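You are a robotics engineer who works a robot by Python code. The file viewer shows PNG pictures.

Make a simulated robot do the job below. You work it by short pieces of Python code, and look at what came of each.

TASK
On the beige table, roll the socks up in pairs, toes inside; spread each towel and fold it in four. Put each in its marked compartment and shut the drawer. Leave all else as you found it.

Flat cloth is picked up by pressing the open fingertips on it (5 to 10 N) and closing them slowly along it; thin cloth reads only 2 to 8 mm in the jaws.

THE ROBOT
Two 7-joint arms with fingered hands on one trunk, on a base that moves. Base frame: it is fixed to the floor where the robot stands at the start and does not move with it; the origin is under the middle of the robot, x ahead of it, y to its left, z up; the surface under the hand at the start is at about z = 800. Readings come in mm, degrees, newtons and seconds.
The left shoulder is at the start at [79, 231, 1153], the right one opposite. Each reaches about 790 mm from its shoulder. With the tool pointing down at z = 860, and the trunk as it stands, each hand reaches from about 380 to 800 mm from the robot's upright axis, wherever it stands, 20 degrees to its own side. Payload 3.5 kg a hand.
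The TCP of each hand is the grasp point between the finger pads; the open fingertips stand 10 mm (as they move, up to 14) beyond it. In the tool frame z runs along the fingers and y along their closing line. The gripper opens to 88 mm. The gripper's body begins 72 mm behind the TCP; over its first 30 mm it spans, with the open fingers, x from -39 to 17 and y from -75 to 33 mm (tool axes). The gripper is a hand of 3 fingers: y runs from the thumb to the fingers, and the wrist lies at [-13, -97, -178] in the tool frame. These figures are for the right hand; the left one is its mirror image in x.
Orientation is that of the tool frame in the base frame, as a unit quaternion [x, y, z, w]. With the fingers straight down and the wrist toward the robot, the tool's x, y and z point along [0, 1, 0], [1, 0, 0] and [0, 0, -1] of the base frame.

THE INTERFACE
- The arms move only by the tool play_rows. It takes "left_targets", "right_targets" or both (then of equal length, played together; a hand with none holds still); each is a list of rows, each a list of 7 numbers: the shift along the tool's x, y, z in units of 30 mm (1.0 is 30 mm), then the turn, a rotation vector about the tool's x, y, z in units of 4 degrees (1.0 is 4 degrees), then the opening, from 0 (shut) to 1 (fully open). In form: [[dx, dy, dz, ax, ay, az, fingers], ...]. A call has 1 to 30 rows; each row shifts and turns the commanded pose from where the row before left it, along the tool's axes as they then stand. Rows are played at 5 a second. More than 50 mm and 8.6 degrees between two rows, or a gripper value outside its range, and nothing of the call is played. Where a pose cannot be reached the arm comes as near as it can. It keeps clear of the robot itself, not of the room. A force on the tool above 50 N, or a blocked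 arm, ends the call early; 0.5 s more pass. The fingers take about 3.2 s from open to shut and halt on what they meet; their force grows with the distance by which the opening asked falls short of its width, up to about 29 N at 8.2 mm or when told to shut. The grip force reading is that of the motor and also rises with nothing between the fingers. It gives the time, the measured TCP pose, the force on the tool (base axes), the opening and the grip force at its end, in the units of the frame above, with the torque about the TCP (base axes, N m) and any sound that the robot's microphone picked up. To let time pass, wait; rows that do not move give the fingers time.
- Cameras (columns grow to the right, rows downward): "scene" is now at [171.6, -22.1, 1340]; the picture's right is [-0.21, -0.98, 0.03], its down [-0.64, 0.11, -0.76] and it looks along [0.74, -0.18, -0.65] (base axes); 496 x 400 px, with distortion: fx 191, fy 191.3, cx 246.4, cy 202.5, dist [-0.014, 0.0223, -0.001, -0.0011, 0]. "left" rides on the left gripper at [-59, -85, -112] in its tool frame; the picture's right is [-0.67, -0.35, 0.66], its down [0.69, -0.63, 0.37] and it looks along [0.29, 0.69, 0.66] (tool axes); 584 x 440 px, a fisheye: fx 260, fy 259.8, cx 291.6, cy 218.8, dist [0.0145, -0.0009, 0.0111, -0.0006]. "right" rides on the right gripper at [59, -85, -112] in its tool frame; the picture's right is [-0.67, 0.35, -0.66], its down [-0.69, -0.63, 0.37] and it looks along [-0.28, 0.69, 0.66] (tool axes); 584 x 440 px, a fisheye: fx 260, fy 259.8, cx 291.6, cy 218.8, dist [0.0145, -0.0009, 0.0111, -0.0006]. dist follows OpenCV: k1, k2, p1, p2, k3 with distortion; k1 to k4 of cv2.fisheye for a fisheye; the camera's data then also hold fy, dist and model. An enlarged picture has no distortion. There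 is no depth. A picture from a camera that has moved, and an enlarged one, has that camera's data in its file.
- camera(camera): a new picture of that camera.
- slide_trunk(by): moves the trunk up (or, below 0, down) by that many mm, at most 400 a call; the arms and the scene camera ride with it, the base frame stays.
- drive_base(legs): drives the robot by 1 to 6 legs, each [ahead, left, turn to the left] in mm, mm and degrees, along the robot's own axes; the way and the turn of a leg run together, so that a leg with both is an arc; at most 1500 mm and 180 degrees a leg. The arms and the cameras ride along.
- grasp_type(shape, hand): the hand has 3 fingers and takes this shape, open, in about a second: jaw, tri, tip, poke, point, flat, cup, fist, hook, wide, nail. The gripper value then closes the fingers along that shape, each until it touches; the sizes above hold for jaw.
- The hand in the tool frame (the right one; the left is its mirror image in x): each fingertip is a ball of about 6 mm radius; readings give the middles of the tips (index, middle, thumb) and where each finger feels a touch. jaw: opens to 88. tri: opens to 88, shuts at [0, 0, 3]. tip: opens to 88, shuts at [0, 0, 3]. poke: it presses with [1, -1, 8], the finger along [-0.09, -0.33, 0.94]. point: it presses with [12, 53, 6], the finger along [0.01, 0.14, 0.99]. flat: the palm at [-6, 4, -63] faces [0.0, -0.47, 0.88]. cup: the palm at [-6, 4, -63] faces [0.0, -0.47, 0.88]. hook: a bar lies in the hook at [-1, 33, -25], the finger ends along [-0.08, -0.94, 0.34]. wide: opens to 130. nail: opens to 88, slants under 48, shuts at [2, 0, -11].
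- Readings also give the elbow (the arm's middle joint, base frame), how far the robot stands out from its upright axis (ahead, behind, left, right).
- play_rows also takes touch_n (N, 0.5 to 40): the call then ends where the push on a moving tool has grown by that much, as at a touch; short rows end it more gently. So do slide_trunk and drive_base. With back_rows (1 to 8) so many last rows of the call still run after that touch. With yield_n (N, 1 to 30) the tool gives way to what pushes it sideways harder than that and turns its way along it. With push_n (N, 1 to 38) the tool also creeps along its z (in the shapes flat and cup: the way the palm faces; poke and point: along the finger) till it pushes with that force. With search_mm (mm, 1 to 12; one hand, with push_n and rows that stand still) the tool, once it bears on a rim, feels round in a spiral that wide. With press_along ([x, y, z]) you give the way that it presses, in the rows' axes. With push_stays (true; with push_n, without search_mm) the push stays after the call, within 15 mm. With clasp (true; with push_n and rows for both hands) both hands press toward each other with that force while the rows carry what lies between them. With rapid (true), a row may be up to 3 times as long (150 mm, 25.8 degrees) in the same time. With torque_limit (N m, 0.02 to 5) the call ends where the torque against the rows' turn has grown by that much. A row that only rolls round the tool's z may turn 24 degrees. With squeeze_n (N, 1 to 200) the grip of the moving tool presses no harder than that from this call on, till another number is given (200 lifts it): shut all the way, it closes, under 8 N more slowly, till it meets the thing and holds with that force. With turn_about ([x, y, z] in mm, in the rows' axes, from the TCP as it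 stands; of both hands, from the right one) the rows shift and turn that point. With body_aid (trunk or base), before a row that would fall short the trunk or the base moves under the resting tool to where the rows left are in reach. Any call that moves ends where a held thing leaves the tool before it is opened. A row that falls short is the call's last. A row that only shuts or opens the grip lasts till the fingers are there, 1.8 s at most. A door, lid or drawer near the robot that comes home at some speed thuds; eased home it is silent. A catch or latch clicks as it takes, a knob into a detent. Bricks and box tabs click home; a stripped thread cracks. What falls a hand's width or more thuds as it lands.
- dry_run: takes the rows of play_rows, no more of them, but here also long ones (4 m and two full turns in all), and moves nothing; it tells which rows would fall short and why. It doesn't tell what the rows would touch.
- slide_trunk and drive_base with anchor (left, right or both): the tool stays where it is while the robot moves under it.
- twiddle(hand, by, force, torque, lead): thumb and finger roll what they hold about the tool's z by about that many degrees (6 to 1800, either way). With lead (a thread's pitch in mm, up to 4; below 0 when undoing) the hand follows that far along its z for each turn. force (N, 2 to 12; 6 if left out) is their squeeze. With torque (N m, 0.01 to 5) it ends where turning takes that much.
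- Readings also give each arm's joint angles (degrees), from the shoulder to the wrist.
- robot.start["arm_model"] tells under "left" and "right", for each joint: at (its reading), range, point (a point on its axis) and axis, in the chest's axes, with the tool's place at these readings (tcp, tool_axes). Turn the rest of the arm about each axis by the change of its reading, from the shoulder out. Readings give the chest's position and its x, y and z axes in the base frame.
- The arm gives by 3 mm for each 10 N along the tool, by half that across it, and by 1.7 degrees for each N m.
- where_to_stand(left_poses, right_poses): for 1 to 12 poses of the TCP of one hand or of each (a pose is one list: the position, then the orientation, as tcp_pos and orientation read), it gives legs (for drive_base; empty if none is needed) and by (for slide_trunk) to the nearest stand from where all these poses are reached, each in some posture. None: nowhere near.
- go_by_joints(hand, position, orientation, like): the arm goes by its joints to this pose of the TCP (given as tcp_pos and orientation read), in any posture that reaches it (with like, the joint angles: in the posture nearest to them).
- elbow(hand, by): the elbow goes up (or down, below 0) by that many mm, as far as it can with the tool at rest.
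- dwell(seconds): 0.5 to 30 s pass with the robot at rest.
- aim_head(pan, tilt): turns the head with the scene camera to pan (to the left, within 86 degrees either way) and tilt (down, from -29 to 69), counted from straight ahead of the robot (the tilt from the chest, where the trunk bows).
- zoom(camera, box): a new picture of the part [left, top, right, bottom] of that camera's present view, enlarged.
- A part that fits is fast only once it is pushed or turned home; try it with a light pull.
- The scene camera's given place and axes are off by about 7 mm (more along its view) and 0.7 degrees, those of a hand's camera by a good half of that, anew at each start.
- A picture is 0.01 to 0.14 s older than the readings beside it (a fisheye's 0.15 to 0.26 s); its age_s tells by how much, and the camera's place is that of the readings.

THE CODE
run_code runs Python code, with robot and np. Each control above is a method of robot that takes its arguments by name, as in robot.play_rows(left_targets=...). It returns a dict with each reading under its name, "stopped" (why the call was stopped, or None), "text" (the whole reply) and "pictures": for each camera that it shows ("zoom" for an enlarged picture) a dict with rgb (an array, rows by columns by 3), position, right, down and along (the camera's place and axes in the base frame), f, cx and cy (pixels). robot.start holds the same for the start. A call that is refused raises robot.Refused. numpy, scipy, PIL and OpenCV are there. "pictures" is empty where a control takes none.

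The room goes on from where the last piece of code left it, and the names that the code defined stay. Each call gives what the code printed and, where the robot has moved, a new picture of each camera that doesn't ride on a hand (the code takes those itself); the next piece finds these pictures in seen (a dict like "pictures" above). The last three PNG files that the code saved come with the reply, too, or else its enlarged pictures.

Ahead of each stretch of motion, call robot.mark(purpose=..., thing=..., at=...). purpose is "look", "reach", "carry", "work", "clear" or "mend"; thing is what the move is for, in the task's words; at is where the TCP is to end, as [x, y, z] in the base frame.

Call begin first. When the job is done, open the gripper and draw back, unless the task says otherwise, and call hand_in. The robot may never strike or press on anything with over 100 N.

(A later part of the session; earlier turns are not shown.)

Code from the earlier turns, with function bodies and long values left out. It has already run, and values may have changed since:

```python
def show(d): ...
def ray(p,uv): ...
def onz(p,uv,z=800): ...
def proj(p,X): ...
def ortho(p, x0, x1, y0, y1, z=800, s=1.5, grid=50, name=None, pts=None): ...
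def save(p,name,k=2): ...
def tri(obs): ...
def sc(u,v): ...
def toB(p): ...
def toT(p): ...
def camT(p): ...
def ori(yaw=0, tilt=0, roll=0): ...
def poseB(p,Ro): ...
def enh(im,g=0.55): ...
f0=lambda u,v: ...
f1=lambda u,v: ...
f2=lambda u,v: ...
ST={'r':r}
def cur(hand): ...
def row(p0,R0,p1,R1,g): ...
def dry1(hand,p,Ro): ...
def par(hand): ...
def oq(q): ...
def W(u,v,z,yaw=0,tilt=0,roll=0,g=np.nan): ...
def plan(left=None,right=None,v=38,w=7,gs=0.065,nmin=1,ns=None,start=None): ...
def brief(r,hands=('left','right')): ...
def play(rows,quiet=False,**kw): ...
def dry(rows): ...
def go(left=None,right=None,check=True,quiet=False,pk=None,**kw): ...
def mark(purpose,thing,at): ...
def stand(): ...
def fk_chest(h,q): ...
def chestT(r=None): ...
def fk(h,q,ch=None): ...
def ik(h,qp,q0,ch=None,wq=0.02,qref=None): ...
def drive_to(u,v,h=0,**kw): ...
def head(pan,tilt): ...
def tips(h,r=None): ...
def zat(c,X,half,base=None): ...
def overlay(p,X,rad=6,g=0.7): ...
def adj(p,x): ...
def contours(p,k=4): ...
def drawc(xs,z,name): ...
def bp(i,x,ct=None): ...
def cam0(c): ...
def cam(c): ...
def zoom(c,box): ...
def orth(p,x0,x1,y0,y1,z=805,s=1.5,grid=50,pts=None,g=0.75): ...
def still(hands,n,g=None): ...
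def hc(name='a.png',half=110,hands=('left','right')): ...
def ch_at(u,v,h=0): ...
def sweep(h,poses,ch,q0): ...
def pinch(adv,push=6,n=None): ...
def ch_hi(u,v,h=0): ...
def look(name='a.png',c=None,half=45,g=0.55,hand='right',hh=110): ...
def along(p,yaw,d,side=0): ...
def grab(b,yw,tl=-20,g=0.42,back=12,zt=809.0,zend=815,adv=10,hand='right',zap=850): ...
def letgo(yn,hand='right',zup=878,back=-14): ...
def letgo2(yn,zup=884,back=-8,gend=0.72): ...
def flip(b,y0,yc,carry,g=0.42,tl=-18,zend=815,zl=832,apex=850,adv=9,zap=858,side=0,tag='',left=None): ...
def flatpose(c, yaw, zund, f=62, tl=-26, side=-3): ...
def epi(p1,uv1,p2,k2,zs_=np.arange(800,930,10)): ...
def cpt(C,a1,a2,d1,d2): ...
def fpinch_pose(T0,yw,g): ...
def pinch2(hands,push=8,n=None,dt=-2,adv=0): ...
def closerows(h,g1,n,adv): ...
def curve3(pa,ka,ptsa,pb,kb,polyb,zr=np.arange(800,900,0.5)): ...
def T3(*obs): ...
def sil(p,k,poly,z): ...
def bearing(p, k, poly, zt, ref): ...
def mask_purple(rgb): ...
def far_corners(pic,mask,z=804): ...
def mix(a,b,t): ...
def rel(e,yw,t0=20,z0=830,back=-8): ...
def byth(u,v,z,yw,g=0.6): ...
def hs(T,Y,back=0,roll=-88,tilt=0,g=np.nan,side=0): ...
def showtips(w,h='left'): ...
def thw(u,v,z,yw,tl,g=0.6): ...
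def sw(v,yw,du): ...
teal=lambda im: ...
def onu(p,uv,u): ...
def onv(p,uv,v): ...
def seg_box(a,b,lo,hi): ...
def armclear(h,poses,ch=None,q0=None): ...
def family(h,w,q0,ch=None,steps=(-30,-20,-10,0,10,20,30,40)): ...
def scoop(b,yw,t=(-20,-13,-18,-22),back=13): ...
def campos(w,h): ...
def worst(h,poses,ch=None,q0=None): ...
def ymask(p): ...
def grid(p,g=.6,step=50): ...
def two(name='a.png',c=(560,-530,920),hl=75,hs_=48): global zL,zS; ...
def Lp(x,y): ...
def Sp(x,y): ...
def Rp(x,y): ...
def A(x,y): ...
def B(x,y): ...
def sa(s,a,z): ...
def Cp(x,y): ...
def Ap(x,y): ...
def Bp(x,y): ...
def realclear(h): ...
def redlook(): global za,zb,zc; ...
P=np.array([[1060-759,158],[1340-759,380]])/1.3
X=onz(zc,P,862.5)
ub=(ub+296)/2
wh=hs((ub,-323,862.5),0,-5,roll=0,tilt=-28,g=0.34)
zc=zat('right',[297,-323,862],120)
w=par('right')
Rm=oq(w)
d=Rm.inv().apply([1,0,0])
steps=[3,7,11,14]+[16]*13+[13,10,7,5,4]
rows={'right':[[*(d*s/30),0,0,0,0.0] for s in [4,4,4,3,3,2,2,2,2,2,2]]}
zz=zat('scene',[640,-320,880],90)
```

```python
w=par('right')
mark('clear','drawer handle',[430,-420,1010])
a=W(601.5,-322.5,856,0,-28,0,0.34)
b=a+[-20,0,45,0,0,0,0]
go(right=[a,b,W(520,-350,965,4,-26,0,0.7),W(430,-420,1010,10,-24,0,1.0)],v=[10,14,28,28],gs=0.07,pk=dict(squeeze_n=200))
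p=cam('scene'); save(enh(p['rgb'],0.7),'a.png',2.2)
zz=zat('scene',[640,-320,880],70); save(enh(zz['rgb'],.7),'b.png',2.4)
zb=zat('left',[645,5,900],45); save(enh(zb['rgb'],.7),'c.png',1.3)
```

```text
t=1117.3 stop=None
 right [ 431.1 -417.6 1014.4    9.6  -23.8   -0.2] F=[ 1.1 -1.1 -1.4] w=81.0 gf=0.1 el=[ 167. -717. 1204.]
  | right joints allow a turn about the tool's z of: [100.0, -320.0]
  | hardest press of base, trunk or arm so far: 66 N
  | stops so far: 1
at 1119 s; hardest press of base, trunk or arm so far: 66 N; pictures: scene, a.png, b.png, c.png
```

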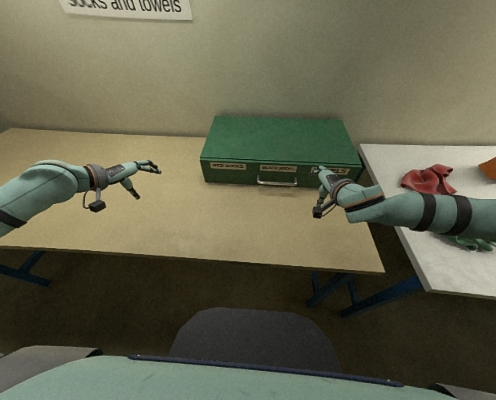

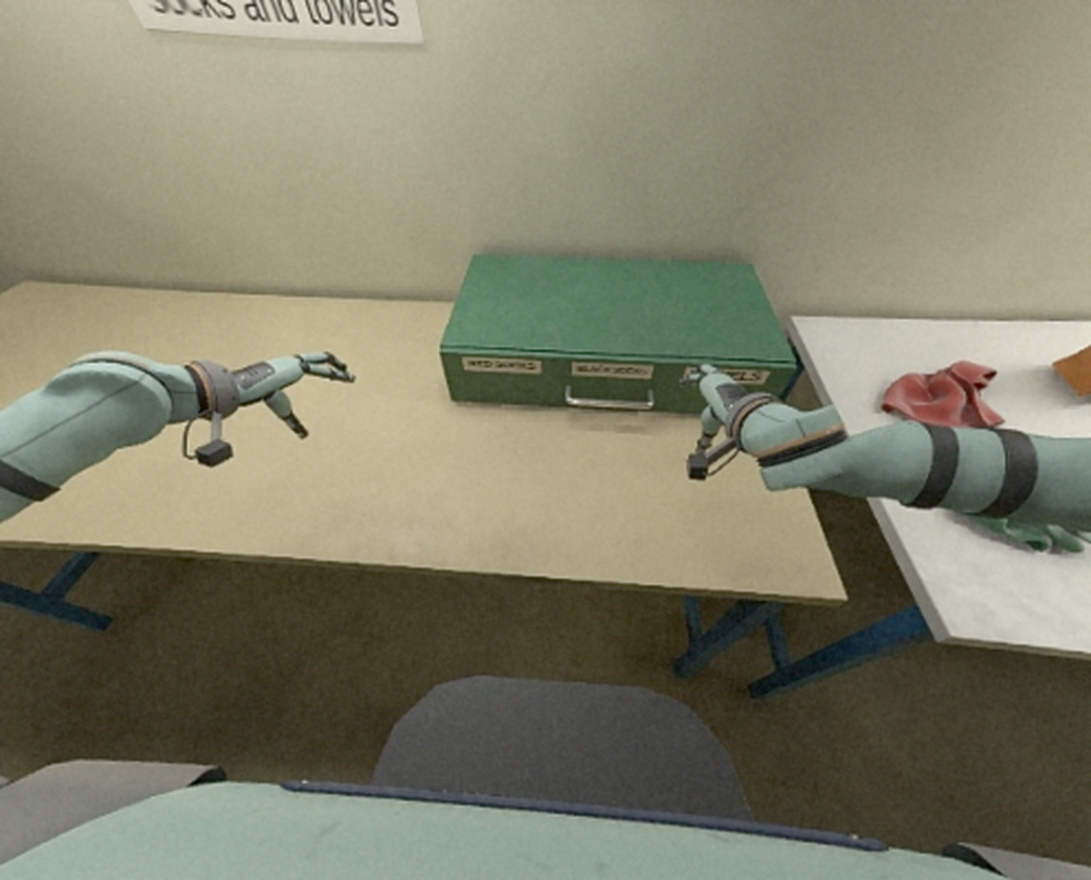

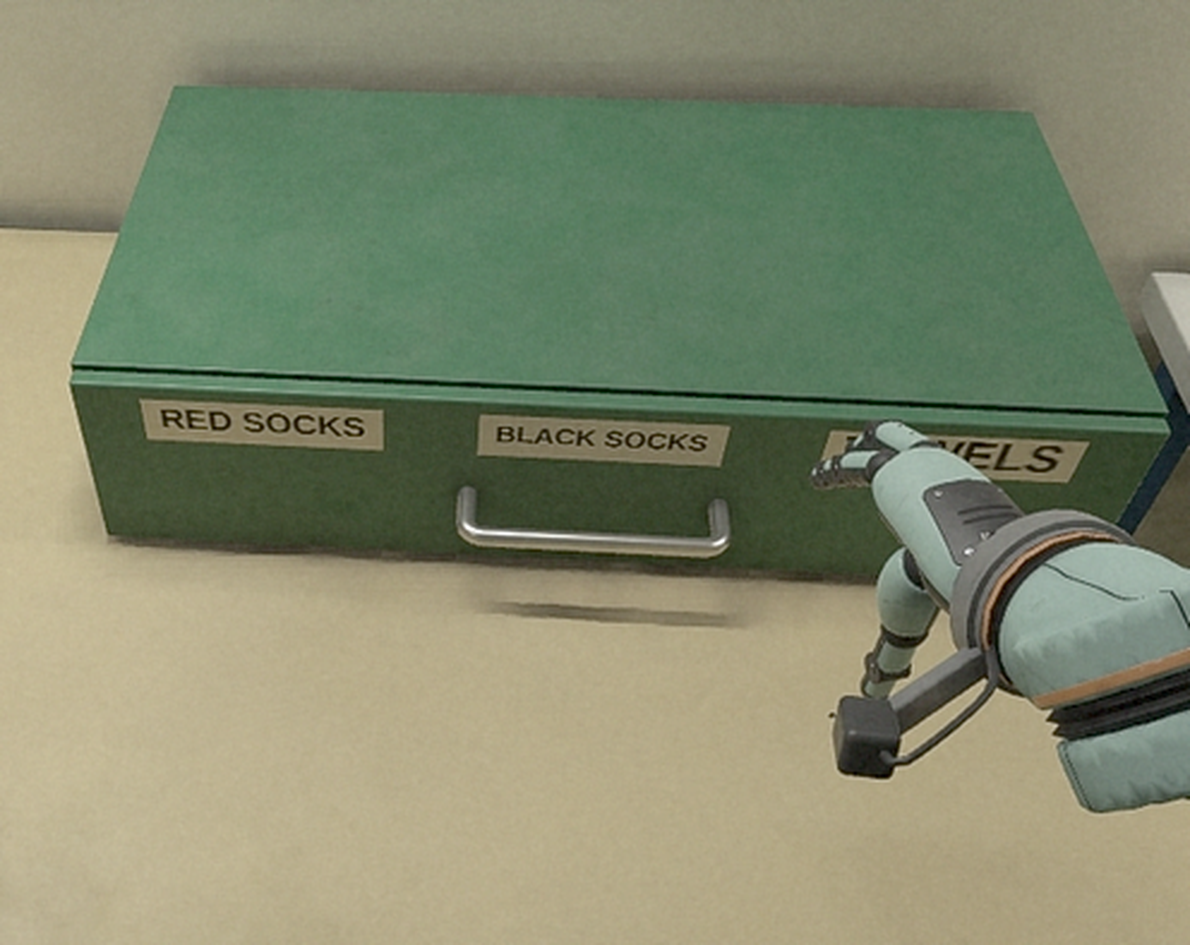

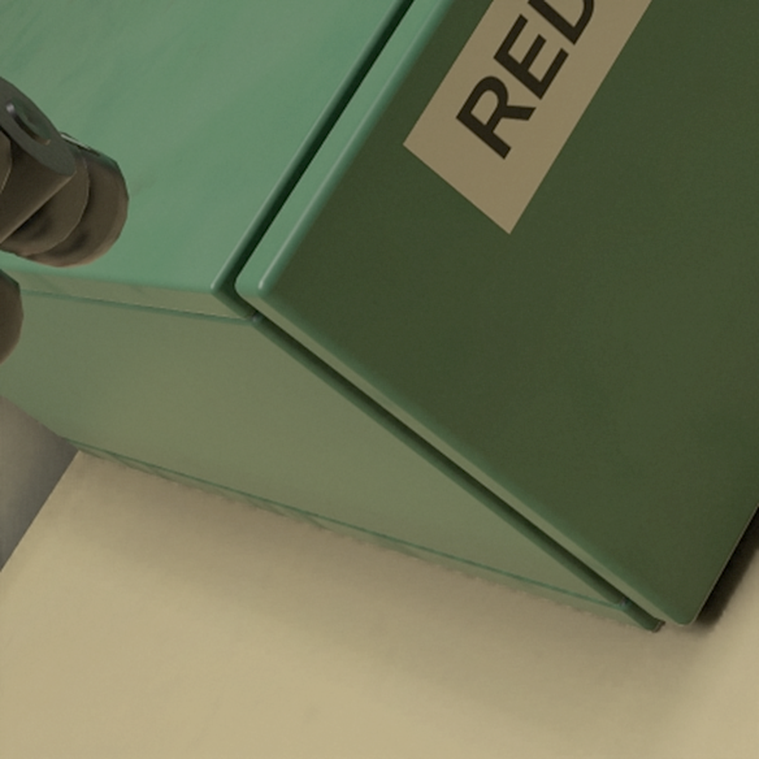

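```python
print(onz(zz,np.array([[490,538],[595,542],[700,546]])/2.4,862.5).round(1))
zr=zat('right',[598,-322,862],80); save(enh(zr['rgb'],.7),'a.png',1.3)
print(ST['r']['text'][-500:])
```

```text
[[ 597.1 -256.3  862.5]
 [ 598.2 -322.   862.5]
 [ 599.2 -387.1  862.5]]
65.8, -72.8, 125.4, 30.1, -72.9, 107.5]
right_elbow: [71.0, -733.0, 1204.0]
right joints allow a turn about the tool's z of: [100.0, -320.0]
trunk travel left (down, up): [-319.0, 136.0]
robot x, y, heading: [-103.3, -237.6, -6.9]
stands out: [560.0, 260.0, 600.0, 530.0]
chest position: [-115.7, -238.3, 1244.3]
chest axes: [[0.9911, -0.1228, -0.0521], [0.1229, 0.9924, -0.0008], [0.0518, -0.0056, 0.9986]]
head pan, tilt: [3.9, 48.1]
hardest press of base, trunk or arm so far: 66 N
stops so far: 1
at 1121 s; hardest press of base, trunk or arm so far: 66 N; pictures: a.png
```

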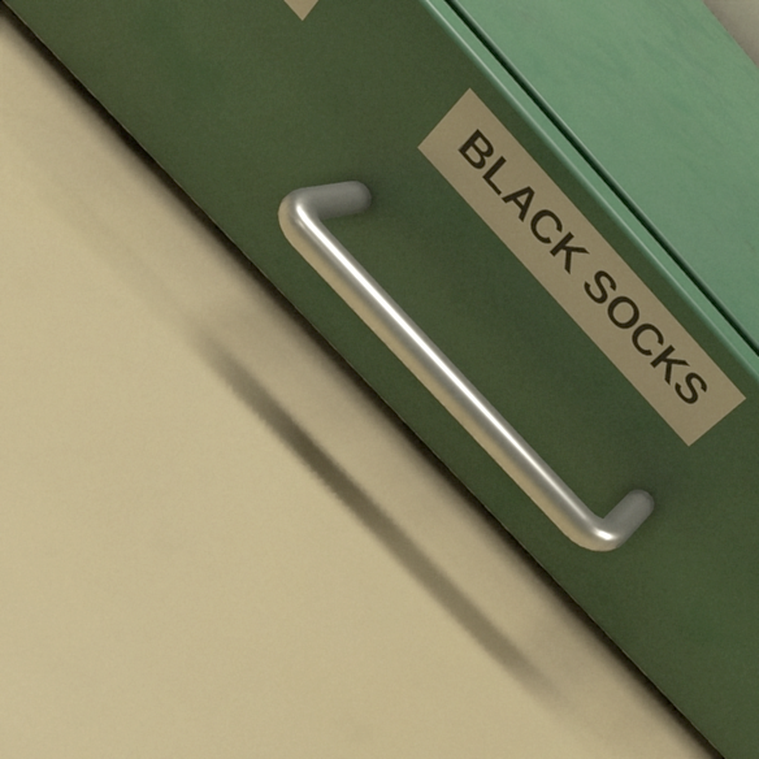

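Request:
hand_in()

```text
Handed in.
```

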